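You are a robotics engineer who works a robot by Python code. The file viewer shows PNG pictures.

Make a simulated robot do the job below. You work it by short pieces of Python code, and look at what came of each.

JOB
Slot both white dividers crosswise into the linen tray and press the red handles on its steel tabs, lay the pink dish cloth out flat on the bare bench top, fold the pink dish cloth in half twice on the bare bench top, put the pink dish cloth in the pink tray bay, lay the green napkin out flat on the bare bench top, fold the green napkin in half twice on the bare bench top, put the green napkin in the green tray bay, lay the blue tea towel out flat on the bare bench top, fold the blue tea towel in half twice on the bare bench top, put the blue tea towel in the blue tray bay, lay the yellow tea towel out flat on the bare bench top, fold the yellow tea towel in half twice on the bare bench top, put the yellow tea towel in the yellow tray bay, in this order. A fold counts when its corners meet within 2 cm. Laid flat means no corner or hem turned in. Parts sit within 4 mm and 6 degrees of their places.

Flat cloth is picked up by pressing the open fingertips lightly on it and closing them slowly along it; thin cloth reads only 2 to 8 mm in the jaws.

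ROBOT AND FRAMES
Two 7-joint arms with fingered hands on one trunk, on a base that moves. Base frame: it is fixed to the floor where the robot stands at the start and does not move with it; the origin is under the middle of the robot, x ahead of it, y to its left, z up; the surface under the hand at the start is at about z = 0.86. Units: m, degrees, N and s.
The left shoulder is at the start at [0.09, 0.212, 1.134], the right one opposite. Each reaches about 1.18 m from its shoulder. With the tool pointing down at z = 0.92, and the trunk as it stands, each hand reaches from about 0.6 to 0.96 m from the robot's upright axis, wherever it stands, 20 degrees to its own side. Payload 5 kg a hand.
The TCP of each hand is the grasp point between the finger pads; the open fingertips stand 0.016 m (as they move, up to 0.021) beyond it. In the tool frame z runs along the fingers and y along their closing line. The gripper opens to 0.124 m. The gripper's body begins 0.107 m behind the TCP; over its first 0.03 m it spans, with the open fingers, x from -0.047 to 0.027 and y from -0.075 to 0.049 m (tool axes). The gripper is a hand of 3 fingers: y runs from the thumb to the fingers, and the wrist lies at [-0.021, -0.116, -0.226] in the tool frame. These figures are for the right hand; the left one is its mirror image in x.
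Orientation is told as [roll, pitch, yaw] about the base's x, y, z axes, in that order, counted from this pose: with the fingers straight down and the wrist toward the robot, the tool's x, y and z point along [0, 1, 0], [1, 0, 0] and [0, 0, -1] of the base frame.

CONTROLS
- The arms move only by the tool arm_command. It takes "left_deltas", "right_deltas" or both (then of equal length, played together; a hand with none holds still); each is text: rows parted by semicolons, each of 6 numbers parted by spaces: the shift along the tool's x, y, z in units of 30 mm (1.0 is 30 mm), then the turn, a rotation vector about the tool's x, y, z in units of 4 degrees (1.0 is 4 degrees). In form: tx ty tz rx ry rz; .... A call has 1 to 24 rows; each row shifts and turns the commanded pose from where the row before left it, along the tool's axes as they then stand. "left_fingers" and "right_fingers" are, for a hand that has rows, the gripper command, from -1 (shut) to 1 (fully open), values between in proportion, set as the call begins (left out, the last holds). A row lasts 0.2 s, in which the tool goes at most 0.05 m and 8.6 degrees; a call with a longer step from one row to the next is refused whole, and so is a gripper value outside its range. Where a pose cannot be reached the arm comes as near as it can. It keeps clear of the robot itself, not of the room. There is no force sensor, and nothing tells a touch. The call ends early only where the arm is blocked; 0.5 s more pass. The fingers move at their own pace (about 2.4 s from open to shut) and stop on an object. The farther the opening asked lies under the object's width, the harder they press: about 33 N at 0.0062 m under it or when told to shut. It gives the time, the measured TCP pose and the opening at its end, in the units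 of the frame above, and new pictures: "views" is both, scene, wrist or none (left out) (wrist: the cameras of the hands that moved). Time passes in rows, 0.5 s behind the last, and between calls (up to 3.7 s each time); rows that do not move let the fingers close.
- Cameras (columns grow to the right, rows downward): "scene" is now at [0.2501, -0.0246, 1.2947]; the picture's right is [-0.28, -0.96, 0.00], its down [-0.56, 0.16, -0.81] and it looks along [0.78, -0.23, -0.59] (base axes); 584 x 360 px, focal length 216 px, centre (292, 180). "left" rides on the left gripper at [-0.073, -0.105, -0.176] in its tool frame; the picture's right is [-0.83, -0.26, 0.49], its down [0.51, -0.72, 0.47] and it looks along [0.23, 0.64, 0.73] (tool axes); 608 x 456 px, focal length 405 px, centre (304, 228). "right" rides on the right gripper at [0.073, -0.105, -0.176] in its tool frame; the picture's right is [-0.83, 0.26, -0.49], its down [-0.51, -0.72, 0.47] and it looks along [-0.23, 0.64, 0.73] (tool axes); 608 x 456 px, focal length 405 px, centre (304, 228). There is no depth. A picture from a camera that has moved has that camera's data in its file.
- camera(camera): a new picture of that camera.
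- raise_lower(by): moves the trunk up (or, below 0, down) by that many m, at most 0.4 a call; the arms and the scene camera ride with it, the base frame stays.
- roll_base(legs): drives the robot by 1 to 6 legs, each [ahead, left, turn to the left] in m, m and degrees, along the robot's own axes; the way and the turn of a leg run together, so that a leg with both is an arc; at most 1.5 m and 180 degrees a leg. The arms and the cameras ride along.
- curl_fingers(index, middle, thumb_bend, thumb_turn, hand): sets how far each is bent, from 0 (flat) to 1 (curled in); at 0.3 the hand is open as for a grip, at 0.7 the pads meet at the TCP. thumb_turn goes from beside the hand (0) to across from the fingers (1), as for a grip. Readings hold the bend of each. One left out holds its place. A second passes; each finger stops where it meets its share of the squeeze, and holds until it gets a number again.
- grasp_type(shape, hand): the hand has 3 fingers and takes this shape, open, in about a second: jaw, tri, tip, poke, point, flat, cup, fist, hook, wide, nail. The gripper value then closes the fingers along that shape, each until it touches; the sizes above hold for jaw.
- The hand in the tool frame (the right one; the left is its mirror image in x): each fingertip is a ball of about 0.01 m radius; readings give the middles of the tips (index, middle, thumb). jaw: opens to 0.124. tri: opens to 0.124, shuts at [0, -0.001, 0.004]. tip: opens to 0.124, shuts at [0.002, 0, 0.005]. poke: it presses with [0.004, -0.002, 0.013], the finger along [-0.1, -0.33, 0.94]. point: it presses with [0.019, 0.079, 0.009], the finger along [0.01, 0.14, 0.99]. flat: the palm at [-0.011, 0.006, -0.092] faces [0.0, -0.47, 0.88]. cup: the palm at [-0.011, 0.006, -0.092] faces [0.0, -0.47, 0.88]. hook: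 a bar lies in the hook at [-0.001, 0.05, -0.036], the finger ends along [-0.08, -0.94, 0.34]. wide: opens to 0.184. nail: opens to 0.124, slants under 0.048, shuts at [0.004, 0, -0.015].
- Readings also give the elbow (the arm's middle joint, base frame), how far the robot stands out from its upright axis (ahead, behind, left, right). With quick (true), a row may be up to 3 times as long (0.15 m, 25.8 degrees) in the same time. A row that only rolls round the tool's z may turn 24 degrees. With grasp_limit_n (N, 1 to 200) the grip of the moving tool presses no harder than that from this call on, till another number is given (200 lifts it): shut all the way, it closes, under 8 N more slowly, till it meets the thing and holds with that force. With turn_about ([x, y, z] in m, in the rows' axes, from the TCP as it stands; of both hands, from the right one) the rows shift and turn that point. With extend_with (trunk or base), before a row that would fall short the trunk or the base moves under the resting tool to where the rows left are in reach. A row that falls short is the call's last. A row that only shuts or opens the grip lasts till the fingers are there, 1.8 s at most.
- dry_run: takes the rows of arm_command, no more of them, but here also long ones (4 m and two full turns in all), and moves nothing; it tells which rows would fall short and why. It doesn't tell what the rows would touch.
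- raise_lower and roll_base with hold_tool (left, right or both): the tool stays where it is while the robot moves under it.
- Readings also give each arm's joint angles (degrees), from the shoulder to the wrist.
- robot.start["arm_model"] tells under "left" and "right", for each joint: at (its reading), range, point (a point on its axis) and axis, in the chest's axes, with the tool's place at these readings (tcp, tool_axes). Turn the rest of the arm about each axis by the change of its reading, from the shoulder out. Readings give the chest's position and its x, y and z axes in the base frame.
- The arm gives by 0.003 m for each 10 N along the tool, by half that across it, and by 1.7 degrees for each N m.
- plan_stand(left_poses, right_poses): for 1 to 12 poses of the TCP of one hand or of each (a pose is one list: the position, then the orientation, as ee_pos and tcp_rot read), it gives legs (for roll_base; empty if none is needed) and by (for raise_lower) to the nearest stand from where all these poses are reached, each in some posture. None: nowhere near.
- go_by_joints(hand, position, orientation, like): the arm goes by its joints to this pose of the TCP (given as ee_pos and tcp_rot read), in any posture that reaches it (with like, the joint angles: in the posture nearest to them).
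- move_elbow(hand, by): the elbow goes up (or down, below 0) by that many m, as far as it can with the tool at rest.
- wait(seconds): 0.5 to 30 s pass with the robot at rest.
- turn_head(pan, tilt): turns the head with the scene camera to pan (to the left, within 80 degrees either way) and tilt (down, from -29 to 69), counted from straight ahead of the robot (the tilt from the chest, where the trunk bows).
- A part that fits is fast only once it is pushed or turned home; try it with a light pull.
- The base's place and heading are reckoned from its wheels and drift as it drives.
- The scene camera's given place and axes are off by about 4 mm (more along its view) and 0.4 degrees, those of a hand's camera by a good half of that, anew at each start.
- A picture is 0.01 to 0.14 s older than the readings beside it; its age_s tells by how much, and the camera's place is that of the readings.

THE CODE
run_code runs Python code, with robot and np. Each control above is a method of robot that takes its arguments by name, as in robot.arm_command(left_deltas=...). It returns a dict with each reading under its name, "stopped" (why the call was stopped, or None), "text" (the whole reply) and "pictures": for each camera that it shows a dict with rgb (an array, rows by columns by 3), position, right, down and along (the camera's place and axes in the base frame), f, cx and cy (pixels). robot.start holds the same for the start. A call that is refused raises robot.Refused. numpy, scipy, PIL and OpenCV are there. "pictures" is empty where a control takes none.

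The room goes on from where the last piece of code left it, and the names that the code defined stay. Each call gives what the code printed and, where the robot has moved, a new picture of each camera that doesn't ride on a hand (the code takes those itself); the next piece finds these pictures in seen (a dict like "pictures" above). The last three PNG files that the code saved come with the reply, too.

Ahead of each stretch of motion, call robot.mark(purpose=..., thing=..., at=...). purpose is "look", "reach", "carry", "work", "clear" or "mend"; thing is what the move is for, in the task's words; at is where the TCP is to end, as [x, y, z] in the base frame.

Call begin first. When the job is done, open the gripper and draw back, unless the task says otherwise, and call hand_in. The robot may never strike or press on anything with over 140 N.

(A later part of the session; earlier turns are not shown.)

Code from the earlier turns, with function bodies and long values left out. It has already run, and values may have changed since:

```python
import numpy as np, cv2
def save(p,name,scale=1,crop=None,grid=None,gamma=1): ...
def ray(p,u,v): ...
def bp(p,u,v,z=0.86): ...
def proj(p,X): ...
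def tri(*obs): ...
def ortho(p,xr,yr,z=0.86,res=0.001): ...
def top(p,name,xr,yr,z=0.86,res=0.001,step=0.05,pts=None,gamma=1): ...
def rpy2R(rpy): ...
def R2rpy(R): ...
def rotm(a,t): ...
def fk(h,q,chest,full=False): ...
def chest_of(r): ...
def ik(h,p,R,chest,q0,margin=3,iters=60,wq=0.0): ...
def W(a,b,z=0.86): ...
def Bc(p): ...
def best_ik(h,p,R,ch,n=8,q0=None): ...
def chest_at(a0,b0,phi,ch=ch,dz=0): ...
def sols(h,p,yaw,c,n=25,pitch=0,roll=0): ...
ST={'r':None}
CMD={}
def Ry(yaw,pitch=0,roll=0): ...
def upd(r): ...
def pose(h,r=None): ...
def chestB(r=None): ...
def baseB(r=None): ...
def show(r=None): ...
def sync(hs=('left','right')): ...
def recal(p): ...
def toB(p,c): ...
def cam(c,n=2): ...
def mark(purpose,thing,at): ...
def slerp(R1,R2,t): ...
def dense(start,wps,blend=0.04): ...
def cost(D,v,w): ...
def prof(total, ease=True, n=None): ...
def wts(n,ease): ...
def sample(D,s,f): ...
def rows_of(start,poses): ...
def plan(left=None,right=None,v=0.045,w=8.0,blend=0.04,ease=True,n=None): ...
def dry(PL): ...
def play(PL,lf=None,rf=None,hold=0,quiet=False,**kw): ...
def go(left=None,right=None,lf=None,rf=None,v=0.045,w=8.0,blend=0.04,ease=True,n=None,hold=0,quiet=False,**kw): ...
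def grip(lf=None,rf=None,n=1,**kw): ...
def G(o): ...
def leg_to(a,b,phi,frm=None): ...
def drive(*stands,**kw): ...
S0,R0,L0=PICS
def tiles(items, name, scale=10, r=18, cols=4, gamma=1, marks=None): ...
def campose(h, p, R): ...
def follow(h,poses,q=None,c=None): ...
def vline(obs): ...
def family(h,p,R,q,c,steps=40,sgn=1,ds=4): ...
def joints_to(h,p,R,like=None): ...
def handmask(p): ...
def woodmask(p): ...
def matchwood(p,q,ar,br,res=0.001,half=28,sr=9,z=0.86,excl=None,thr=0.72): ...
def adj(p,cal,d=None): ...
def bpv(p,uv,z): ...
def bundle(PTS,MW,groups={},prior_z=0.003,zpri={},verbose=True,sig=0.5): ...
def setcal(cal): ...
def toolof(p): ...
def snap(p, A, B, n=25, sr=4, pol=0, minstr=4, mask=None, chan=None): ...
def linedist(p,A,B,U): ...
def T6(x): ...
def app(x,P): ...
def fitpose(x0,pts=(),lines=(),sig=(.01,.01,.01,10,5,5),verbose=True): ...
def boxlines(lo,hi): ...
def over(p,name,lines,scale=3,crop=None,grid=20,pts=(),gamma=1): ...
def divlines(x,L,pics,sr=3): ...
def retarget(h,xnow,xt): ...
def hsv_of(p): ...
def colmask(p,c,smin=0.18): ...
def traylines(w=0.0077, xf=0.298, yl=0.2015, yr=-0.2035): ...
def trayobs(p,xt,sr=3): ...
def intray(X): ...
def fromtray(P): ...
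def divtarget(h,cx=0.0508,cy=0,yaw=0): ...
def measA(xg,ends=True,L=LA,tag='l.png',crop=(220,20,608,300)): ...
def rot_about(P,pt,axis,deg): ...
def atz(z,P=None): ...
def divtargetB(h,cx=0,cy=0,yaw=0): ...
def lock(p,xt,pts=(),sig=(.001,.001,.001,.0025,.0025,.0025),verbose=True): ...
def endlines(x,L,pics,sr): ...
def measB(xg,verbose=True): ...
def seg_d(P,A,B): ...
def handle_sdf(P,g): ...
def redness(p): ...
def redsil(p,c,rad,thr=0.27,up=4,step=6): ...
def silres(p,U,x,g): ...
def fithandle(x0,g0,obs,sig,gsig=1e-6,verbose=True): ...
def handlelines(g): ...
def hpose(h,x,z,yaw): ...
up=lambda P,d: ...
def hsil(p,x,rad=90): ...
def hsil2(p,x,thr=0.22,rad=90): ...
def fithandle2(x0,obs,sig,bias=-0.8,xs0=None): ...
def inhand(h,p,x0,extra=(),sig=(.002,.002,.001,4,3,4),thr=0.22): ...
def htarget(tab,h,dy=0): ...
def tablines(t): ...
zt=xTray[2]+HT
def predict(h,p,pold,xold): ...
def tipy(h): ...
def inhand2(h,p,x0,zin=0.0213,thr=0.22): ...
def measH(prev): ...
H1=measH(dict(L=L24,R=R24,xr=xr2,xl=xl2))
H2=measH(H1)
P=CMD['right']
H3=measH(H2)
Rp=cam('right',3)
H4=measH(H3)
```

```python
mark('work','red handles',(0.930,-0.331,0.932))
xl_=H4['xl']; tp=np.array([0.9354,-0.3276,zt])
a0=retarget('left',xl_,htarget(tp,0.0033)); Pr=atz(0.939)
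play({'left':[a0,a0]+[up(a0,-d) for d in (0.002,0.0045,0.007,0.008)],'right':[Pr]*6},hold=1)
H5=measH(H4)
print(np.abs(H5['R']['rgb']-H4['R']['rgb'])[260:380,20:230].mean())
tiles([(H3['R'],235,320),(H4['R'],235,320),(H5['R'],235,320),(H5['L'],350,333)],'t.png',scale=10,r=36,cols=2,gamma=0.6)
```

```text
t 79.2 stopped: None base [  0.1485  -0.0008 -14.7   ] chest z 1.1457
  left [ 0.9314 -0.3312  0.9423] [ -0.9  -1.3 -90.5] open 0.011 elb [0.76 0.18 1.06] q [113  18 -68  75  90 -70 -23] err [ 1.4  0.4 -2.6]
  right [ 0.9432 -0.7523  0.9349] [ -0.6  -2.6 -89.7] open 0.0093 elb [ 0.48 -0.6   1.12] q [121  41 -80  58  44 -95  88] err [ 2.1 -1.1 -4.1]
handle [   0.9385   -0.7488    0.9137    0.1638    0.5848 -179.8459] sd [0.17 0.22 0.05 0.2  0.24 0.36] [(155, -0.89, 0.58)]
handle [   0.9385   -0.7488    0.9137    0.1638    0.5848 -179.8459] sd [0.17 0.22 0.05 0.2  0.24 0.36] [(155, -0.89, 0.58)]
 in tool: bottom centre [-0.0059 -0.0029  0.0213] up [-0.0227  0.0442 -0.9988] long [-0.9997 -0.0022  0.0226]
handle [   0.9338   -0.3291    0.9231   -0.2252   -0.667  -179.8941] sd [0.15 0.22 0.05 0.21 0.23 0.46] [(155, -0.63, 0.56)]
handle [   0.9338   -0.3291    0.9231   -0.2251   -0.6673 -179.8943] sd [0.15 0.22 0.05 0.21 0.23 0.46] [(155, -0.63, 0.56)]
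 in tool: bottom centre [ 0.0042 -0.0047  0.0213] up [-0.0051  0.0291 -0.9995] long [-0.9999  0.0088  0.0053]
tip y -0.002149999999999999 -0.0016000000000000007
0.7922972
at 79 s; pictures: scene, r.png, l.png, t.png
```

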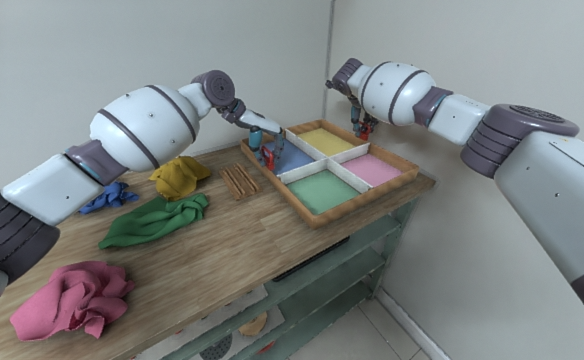

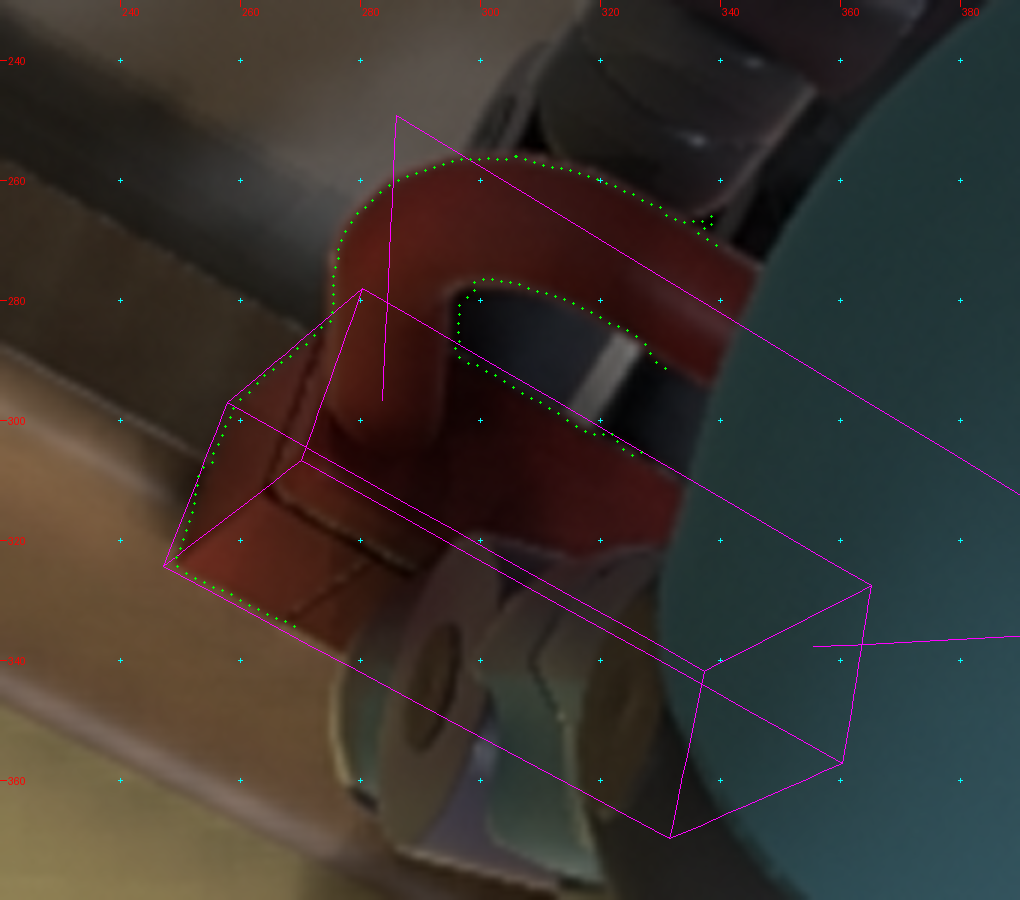

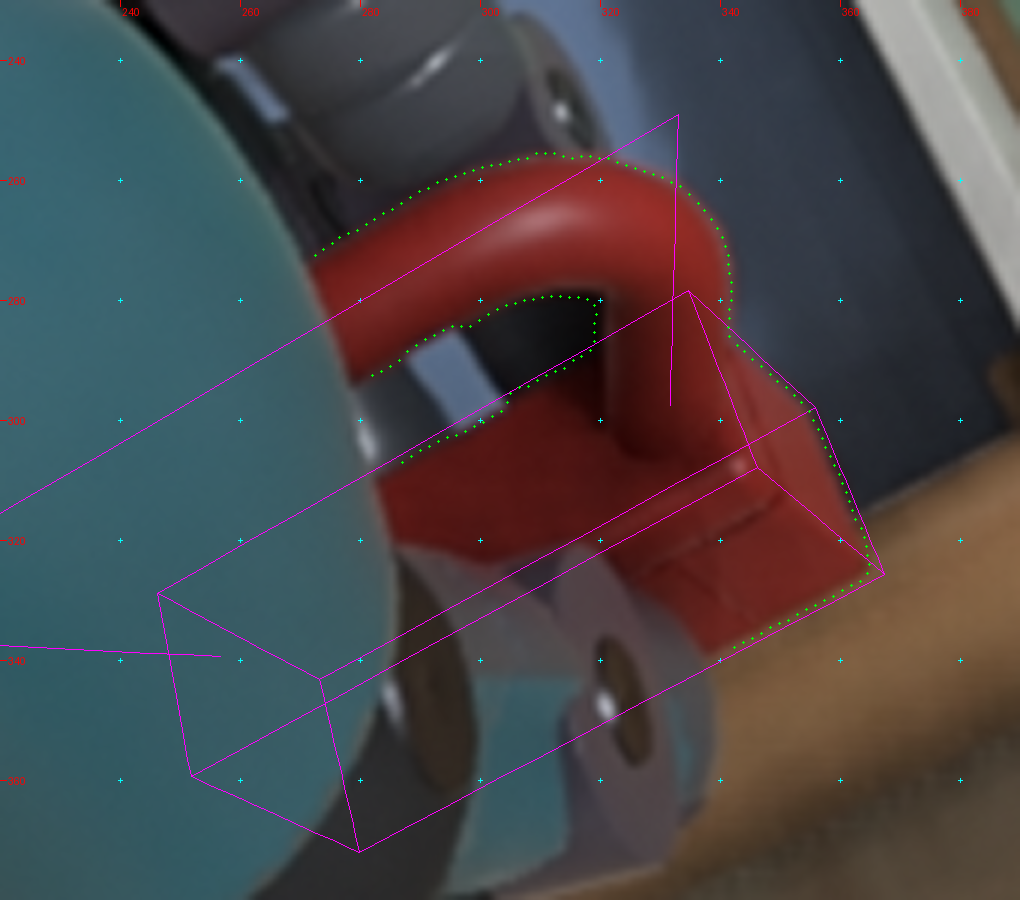

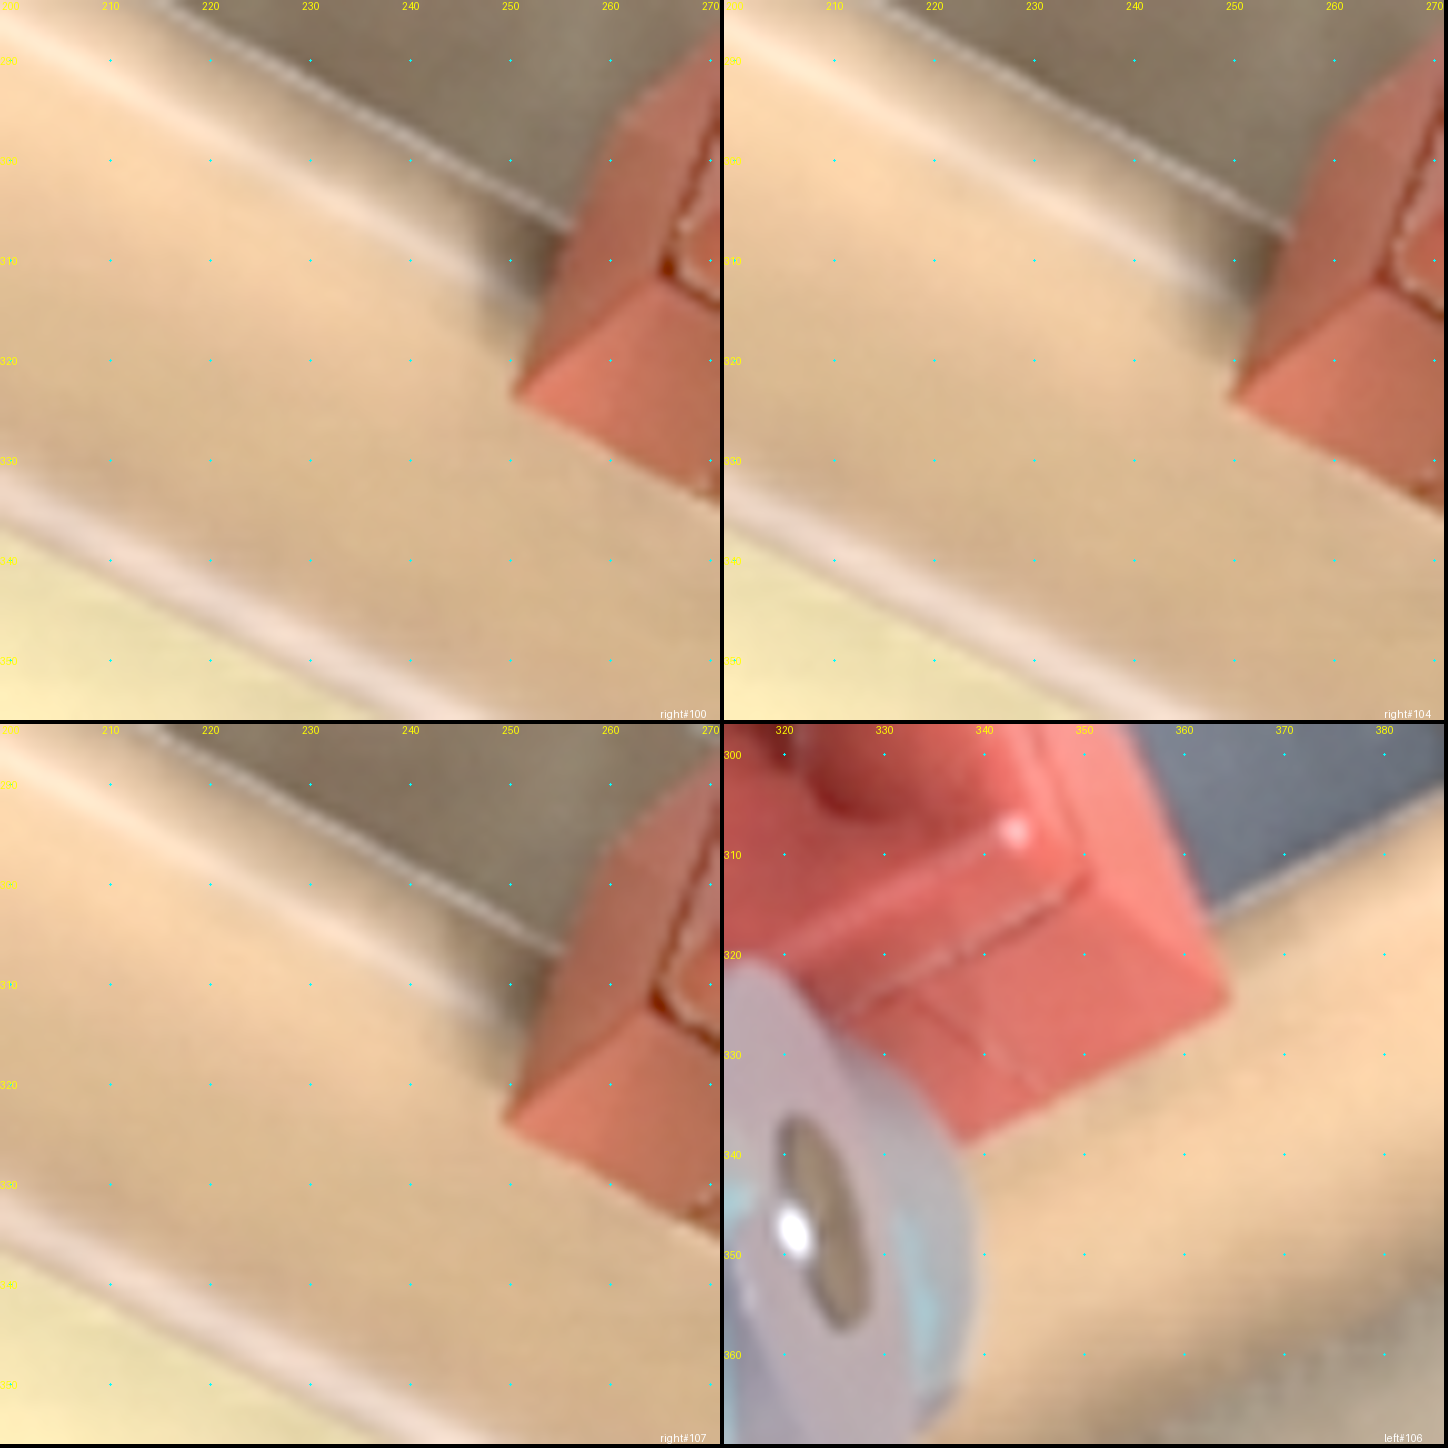

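```python
P=CMD['left']; Pr=atz(0.935)
play({'left':[up(P,-d) for d in (0.002,0.005,0.008,0.011,0.014,0.017,0.019)],'right':[Pr]*7},lf=-1,rf=G(0.03),hold=1,grasp_limit_n=26)
L25=cam('left',3); R25=cam('right',3)
tiles([(H5['L'],355,320),(L25,355,320),(R25,275,310)],'t.png',scale=6,r=50,cols=3,gamma=0.6)
```

```text
t 81.5 stopped: None base [  0.1485  -0.0008 -14.7   ] chest z 1.1438
  left [ 0.9303 -0.3307  0.9296] [ -0.7  -1.6 -90.4] open 0.0105 elb [0.76 0.17 1.06] q [112  18 -68  76  90 -69 -23] err [0.4 1.  3.7]
  right [ 0.942  -0.7508  0.9363] [ -0.6  -2.7 -89.7] open 0.0323 elb [ 0.48 -0.6   1.12] q [121  40 -80  58  44 -96  88] err [1.  0.4 1.3]
at 82 s; pictures: scene, t.png
```

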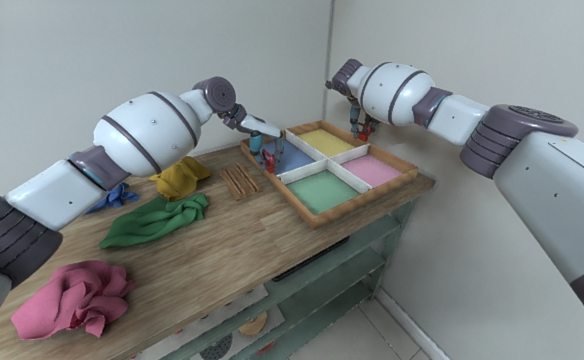

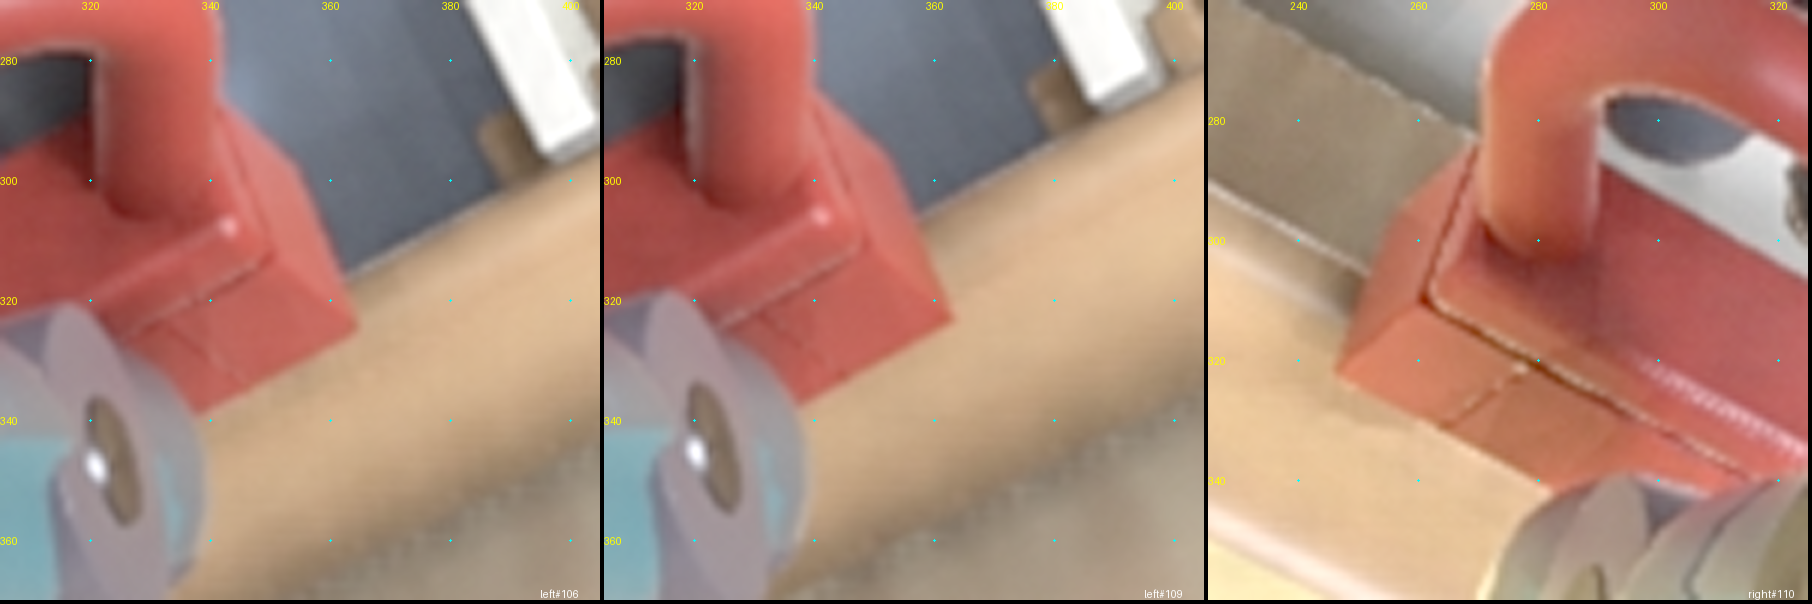

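```python
P=CMD['left']; Pr=CMD['right']
play({'left':[atz(z,P) for z in (0.931,0.934,0.9365,0.9365,0.9365)],'right':[up(Pr,d) for d in (0.008,0.025,0.045,0.062,0.07)]})
L26=cam('left',3); S26=cam('scene',8)
tiles([(L25,355,320),(L26,355,320)],'t.png',scale=8,r=40,cols=3,gamma=0.6)
save(S26,'s.png',10,(0,245,150,355),grid=10,gamma=0.8)
save(S0,'s2.png',16,(215,163,290,220),grid=10,gamma=0.8)
```

```text
t 83.0 stopped: None base [  0.1485  -0.0008 -14.7   ] chest z 1.145
  left [ 0.9296 -0.3316  0.9335] [ -0.9  -1.3 -90.5] open 0.0101 elb [0.76 0.18 1.05] q [112  18 -68  76  90 -69 -23] err [-0.3  0.  -3. ]
  right [ 0.9439 -0.7524  1.0041] [ -0.7  -2.7 -89.7] open 0.0331 elb [ 0.49 -0.6   1.15] q [126  40 -80  56  45 -99  84] err [ 2.9 -1.2 -0.9]
at 83 s; pictures: scene, t.png, s.png, s2.png
```

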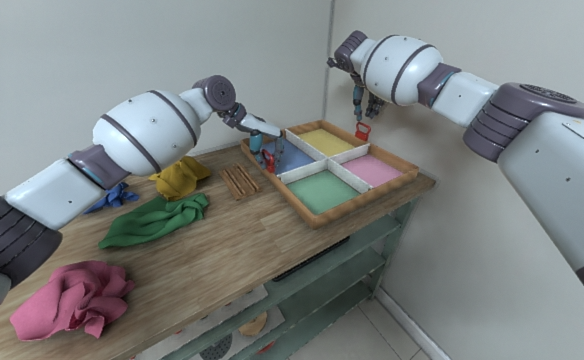

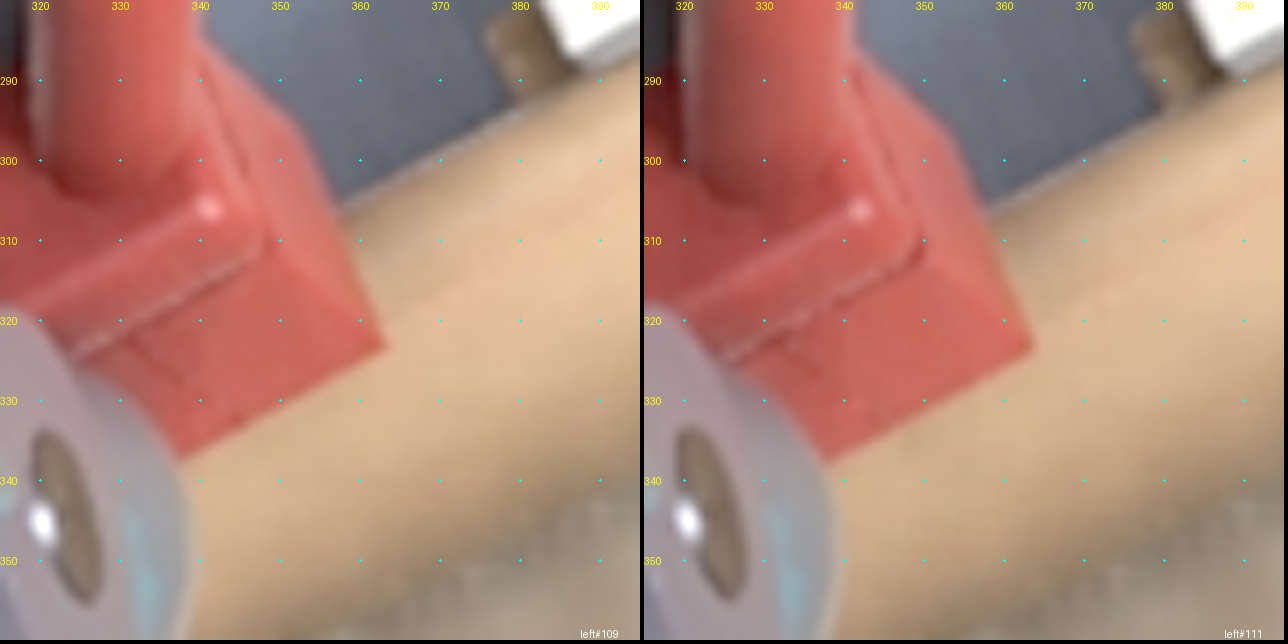

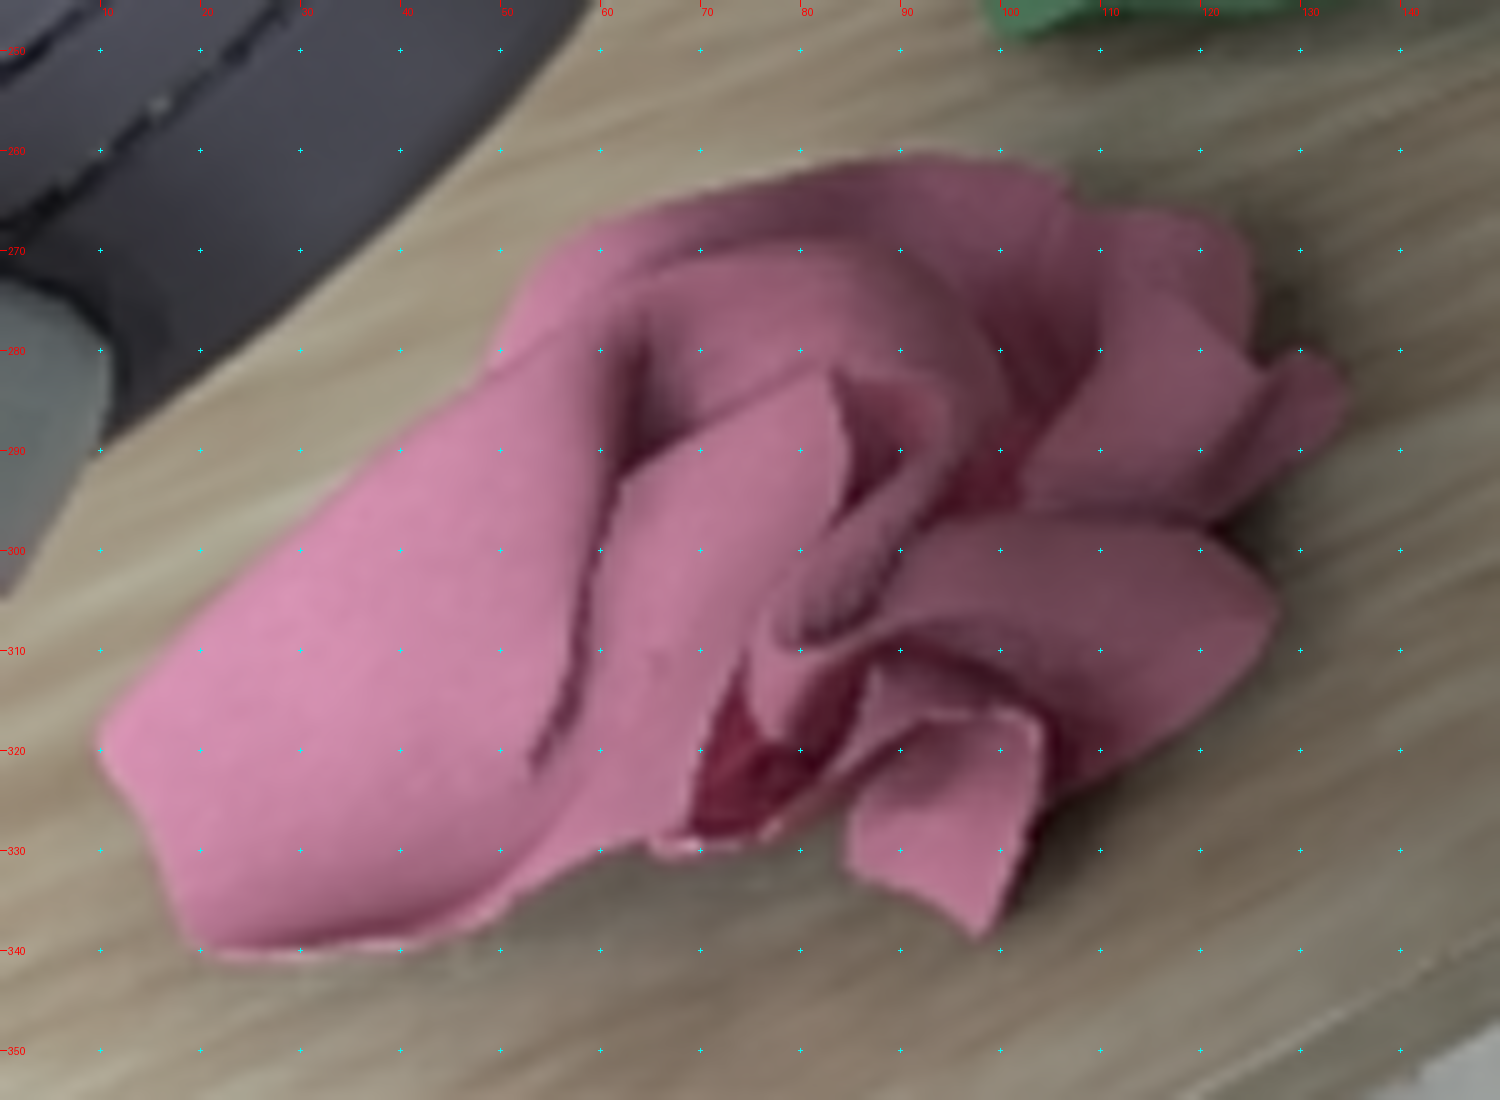

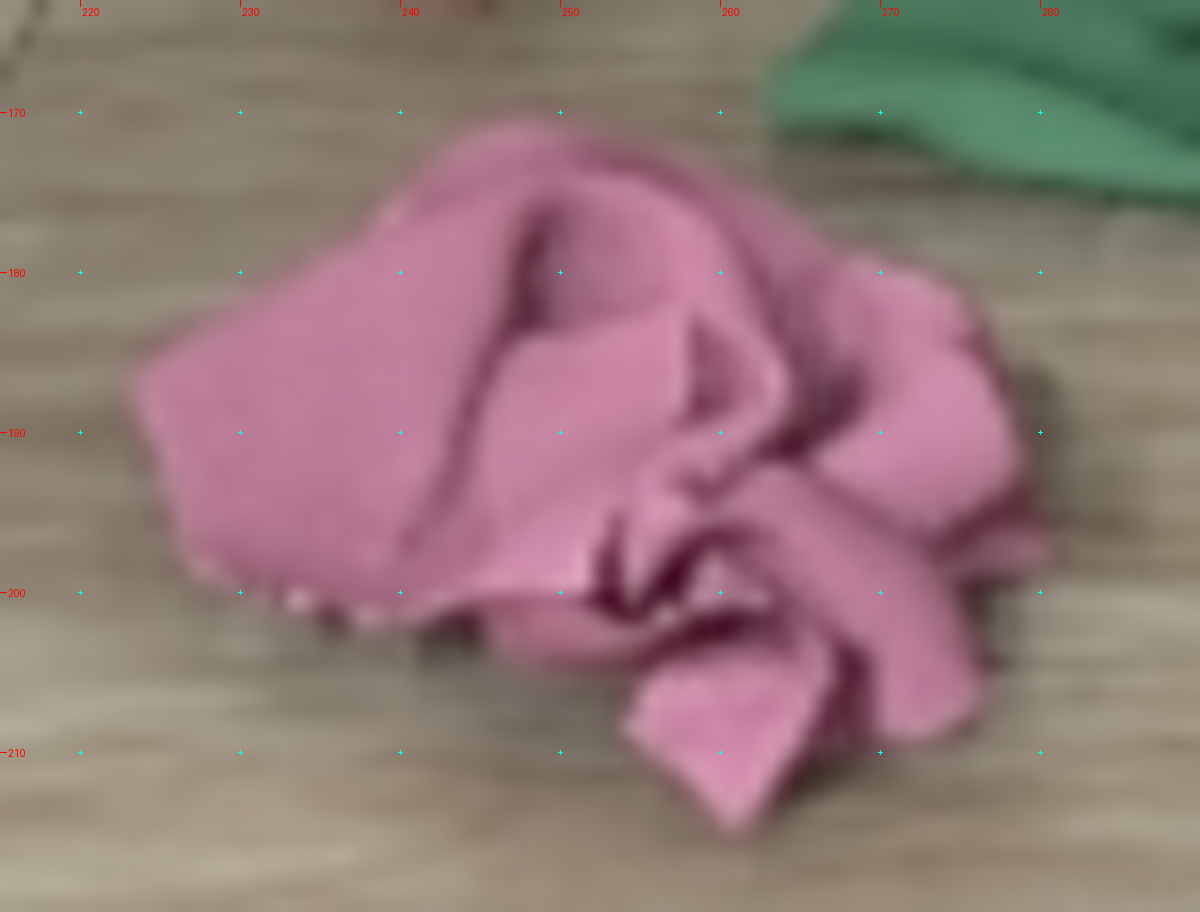

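```python
import inspect
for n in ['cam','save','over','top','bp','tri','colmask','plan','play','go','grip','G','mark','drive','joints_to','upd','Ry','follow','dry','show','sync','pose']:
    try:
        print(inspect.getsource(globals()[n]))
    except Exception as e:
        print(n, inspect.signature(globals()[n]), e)
show()
```

```text
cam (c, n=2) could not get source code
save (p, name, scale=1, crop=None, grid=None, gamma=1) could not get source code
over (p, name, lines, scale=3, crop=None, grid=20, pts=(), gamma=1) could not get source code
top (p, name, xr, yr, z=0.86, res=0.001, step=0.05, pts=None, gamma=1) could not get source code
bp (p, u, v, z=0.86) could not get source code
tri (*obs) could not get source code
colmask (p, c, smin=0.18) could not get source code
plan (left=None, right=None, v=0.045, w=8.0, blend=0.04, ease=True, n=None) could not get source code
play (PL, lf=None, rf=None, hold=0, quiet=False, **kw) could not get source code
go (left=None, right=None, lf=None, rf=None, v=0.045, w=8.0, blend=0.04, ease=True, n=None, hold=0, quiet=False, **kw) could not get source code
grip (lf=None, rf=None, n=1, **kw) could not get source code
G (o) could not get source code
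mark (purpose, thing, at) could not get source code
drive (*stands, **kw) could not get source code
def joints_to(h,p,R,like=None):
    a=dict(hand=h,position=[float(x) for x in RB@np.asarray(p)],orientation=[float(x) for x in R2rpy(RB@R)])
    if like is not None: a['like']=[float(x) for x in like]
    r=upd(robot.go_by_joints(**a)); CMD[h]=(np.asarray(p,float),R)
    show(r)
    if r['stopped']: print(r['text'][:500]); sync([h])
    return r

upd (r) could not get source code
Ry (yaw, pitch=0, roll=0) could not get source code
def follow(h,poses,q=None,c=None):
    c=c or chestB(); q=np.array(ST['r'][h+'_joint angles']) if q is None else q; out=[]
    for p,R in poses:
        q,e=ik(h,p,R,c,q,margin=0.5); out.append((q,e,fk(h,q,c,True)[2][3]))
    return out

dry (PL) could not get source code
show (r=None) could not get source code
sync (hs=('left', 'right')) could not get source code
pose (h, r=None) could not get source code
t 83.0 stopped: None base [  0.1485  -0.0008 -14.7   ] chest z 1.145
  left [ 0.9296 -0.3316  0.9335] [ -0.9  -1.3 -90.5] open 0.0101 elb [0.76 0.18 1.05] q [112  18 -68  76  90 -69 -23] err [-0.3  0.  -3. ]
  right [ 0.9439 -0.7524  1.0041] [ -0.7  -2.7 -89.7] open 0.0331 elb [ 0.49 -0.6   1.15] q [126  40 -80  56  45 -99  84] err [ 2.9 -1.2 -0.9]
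at 83 s; pictures: none, as the robot has not moved
```

```python
p=cam('scene',4); S27=p
save(p,'s27.png',scale=2.5,grid=20)
print(p.keys())
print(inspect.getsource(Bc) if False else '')
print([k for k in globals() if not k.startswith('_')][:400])
```

```text
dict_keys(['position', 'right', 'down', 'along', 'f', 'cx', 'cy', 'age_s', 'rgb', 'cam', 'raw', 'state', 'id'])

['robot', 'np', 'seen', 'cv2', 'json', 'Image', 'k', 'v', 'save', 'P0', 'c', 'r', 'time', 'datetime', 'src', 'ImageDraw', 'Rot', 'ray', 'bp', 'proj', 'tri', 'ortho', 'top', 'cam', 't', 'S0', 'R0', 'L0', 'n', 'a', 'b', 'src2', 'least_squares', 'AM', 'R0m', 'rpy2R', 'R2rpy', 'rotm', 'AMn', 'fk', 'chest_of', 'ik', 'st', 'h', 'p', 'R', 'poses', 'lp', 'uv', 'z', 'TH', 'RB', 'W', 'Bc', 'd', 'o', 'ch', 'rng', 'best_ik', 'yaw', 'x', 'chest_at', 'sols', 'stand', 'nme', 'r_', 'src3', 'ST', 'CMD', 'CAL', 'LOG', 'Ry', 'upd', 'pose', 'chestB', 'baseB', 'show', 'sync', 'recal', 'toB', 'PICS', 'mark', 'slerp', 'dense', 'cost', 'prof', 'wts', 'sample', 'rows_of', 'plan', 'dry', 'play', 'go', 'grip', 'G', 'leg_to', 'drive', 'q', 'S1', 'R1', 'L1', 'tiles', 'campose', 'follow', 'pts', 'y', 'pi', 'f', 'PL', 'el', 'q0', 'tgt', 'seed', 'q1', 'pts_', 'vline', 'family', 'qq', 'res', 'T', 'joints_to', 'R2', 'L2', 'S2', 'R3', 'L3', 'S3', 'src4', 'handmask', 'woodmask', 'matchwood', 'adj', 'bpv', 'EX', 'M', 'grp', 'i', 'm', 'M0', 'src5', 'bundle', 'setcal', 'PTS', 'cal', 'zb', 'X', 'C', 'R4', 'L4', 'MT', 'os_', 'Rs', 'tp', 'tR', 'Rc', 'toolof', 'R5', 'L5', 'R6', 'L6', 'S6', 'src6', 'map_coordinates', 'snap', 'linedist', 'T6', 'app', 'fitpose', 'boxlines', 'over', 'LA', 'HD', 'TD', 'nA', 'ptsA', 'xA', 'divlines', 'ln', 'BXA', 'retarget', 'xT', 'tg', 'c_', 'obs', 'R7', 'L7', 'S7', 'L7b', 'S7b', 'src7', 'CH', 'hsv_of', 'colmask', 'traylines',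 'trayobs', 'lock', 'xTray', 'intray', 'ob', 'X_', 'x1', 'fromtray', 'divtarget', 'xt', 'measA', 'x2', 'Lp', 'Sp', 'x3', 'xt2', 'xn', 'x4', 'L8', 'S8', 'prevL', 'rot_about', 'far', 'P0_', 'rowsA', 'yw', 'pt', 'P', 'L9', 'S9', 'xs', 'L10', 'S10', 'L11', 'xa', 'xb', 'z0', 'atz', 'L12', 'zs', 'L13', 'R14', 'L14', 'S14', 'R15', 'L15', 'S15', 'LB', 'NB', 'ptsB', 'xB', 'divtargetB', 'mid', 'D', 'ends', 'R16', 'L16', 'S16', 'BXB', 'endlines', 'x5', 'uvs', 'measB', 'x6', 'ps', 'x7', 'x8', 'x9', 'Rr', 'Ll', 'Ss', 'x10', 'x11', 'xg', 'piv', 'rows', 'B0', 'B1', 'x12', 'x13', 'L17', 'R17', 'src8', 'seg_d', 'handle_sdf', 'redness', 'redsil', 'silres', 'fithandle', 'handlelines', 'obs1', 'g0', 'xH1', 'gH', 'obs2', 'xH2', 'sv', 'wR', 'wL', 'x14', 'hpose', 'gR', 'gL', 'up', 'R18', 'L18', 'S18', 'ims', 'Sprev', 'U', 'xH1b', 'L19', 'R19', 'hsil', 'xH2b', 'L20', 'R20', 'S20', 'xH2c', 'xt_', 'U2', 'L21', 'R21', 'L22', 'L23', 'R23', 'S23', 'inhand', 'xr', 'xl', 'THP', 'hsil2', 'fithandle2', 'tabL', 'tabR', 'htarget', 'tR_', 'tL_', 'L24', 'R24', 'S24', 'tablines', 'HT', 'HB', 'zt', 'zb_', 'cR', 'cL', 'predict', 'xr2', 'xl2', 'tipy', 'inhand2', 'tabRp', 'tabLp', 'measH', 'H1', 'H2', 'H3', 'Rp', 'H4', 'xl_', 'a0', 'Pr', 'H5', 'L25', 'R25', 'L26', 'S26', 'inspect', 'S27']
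at 83 s; pictures: s27.png
```

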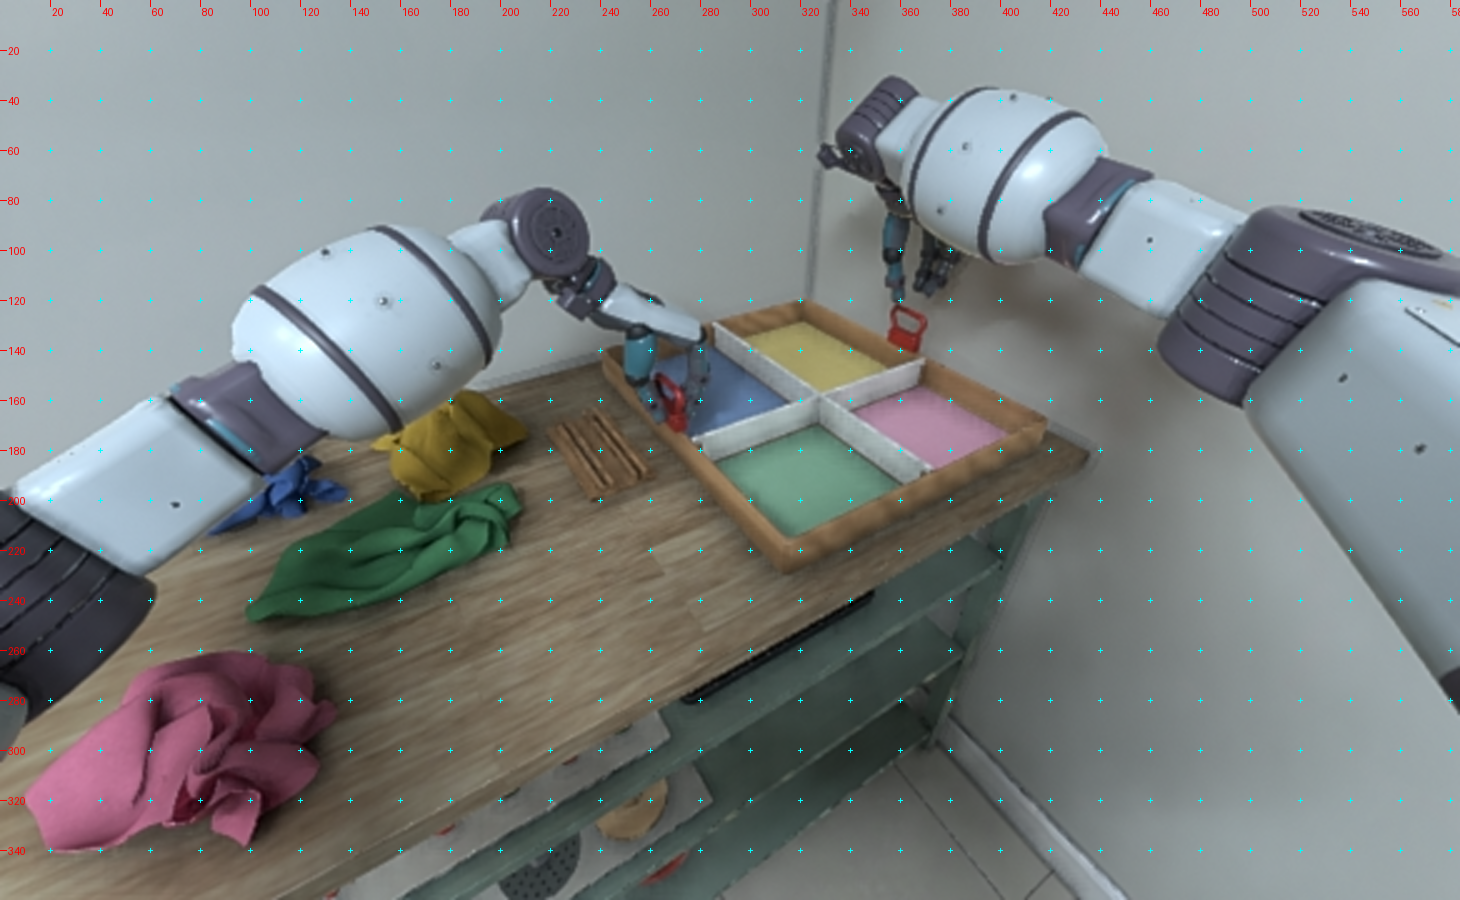

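```python
S27=cam('scene',8)
save(S27,'a.png',scale=8,crop=(0,250,145,350),grid=10,gamma=0.8)
save(S0,'b.png',scale=12,crop=(205,160,300,230),grid=10,gamma=0.8)
top(S27,'c.png',(0.62,0.95),(-0.02,0.32),z=0.875,res=0.0004)
print(S0['position'],S27['position'])
```

```text
[0.2483 0.0425 1.2977] [ 0.3859 -0.0886  1.2971]
at 83 s; pictures: a.png, b.png, c.png
```

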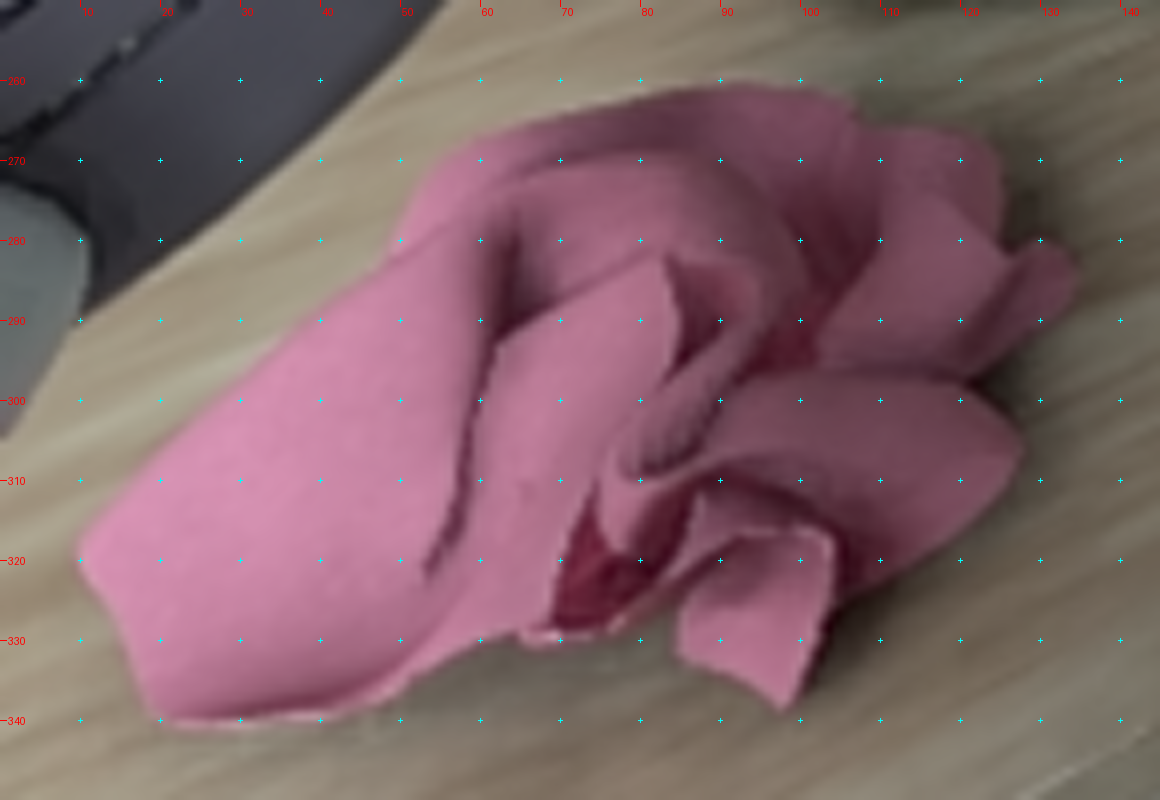

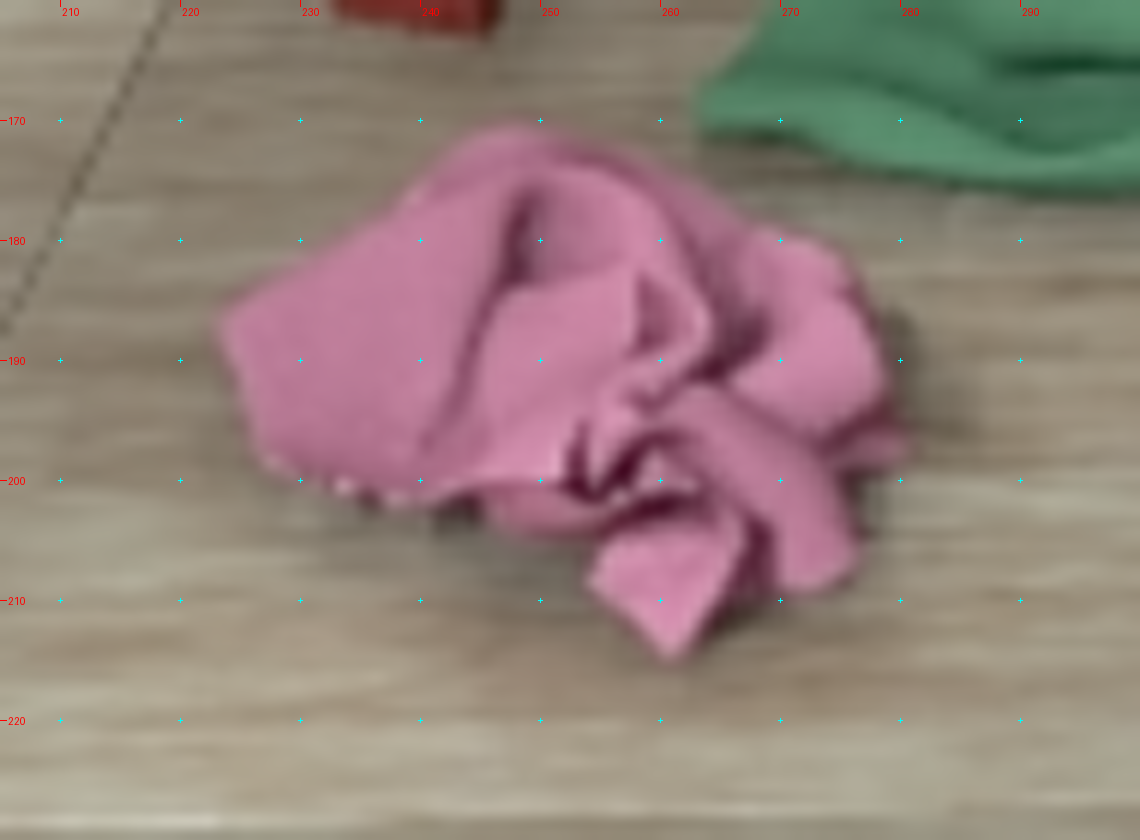

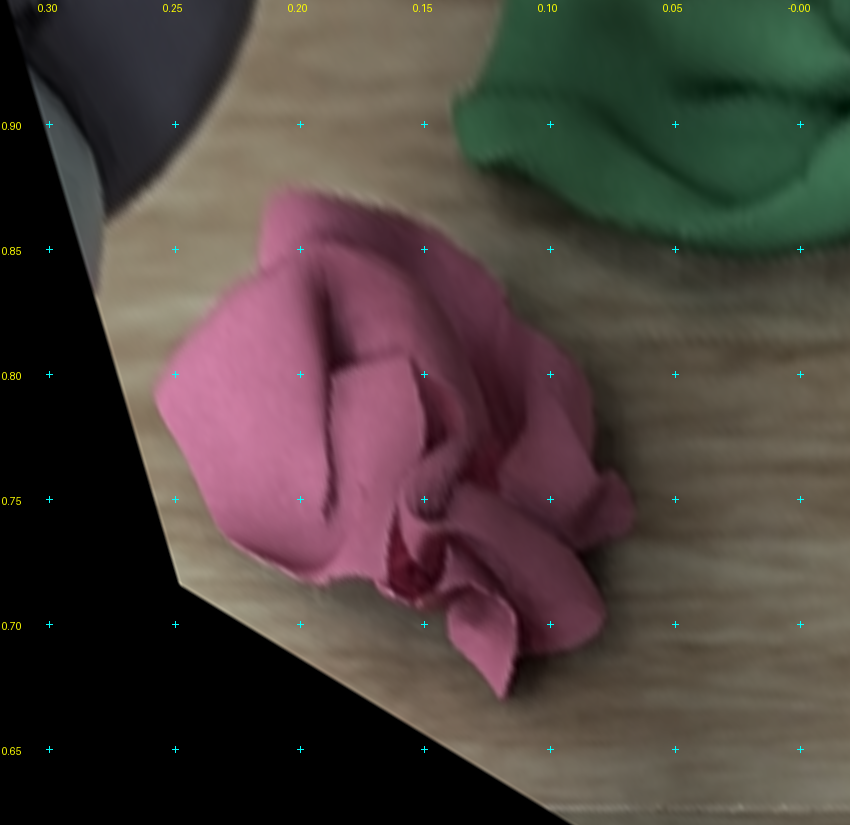

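```python
save(S0,'a.png',scale=2.5,grid=20)
top(S0,'b.png',(0.55,1.35),(-0.9,1.0),z=0.86,res=0.0013,step=0.1)
print(ST['r']['text'])
```

```text
clock: 83.0
left_ee_pos: [0.8121, -0.5609, 0.9335]
left_tcp_rot: [-0.9, -1.3, -105.5]
left_opening: 0.0101
left_shape: jaw
left_bend: [0.67, 0.67, 0.65, 1.0]
left_fingertips: [[-0.0095, 0.0146, 0.0058], [0.0155, 0.0144, 0.0052], [-0.0006, -0.0177, 0.0028]]
left_joint angles: [112.4, 18.2, -68.2, 75.6, 89.9, -69.2, -23.0]
left_elbow: [0.7825, -0.025, 1.0523]
right_ee_pos: [0.717, -0.9711, 1.0041]
right_tcp_rot: [-0.7, -2.7, -104.7]
right_opening: 0.0331
right_shape: jaw
right_bend: [0.6, 0.61, 0.59, 1.0]
right_fingertips: [[0.0082, 0.0242, 0.0054], [-0.0153, 0.0245, 0.0059], [-0.0011, -0.0262, 0.0026]]
right_joint angles: [125.6, 39.7, -80.3, 55.9, 44.7, -98.6, 84.0]
right_elbow: [0.3193, -0.7024, 1.1544]
left joints allow a turn about the tool's z of: [80.0, -200.0]
right joints allow a turn about the tool's z of: [30.0, -130.0]
trunk travel left (down, up): [-0.325, 0.239]
robot x, y, heading: [0.1432, -0.0392, -29.7]
stands out: [1.018, 0.289, 0.423, 0.599]
chest position: [0.208, -0.0765, 1.145]
chest axes: [[0.7209, -0.4124, -0.557], [0.4966, 0.868, 0.0], [0.4835, -0.2766, 0.8305]]
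head pan, tilt: [-16.2, 35.9]
at 83 s; pictures: a.png, b.png
```

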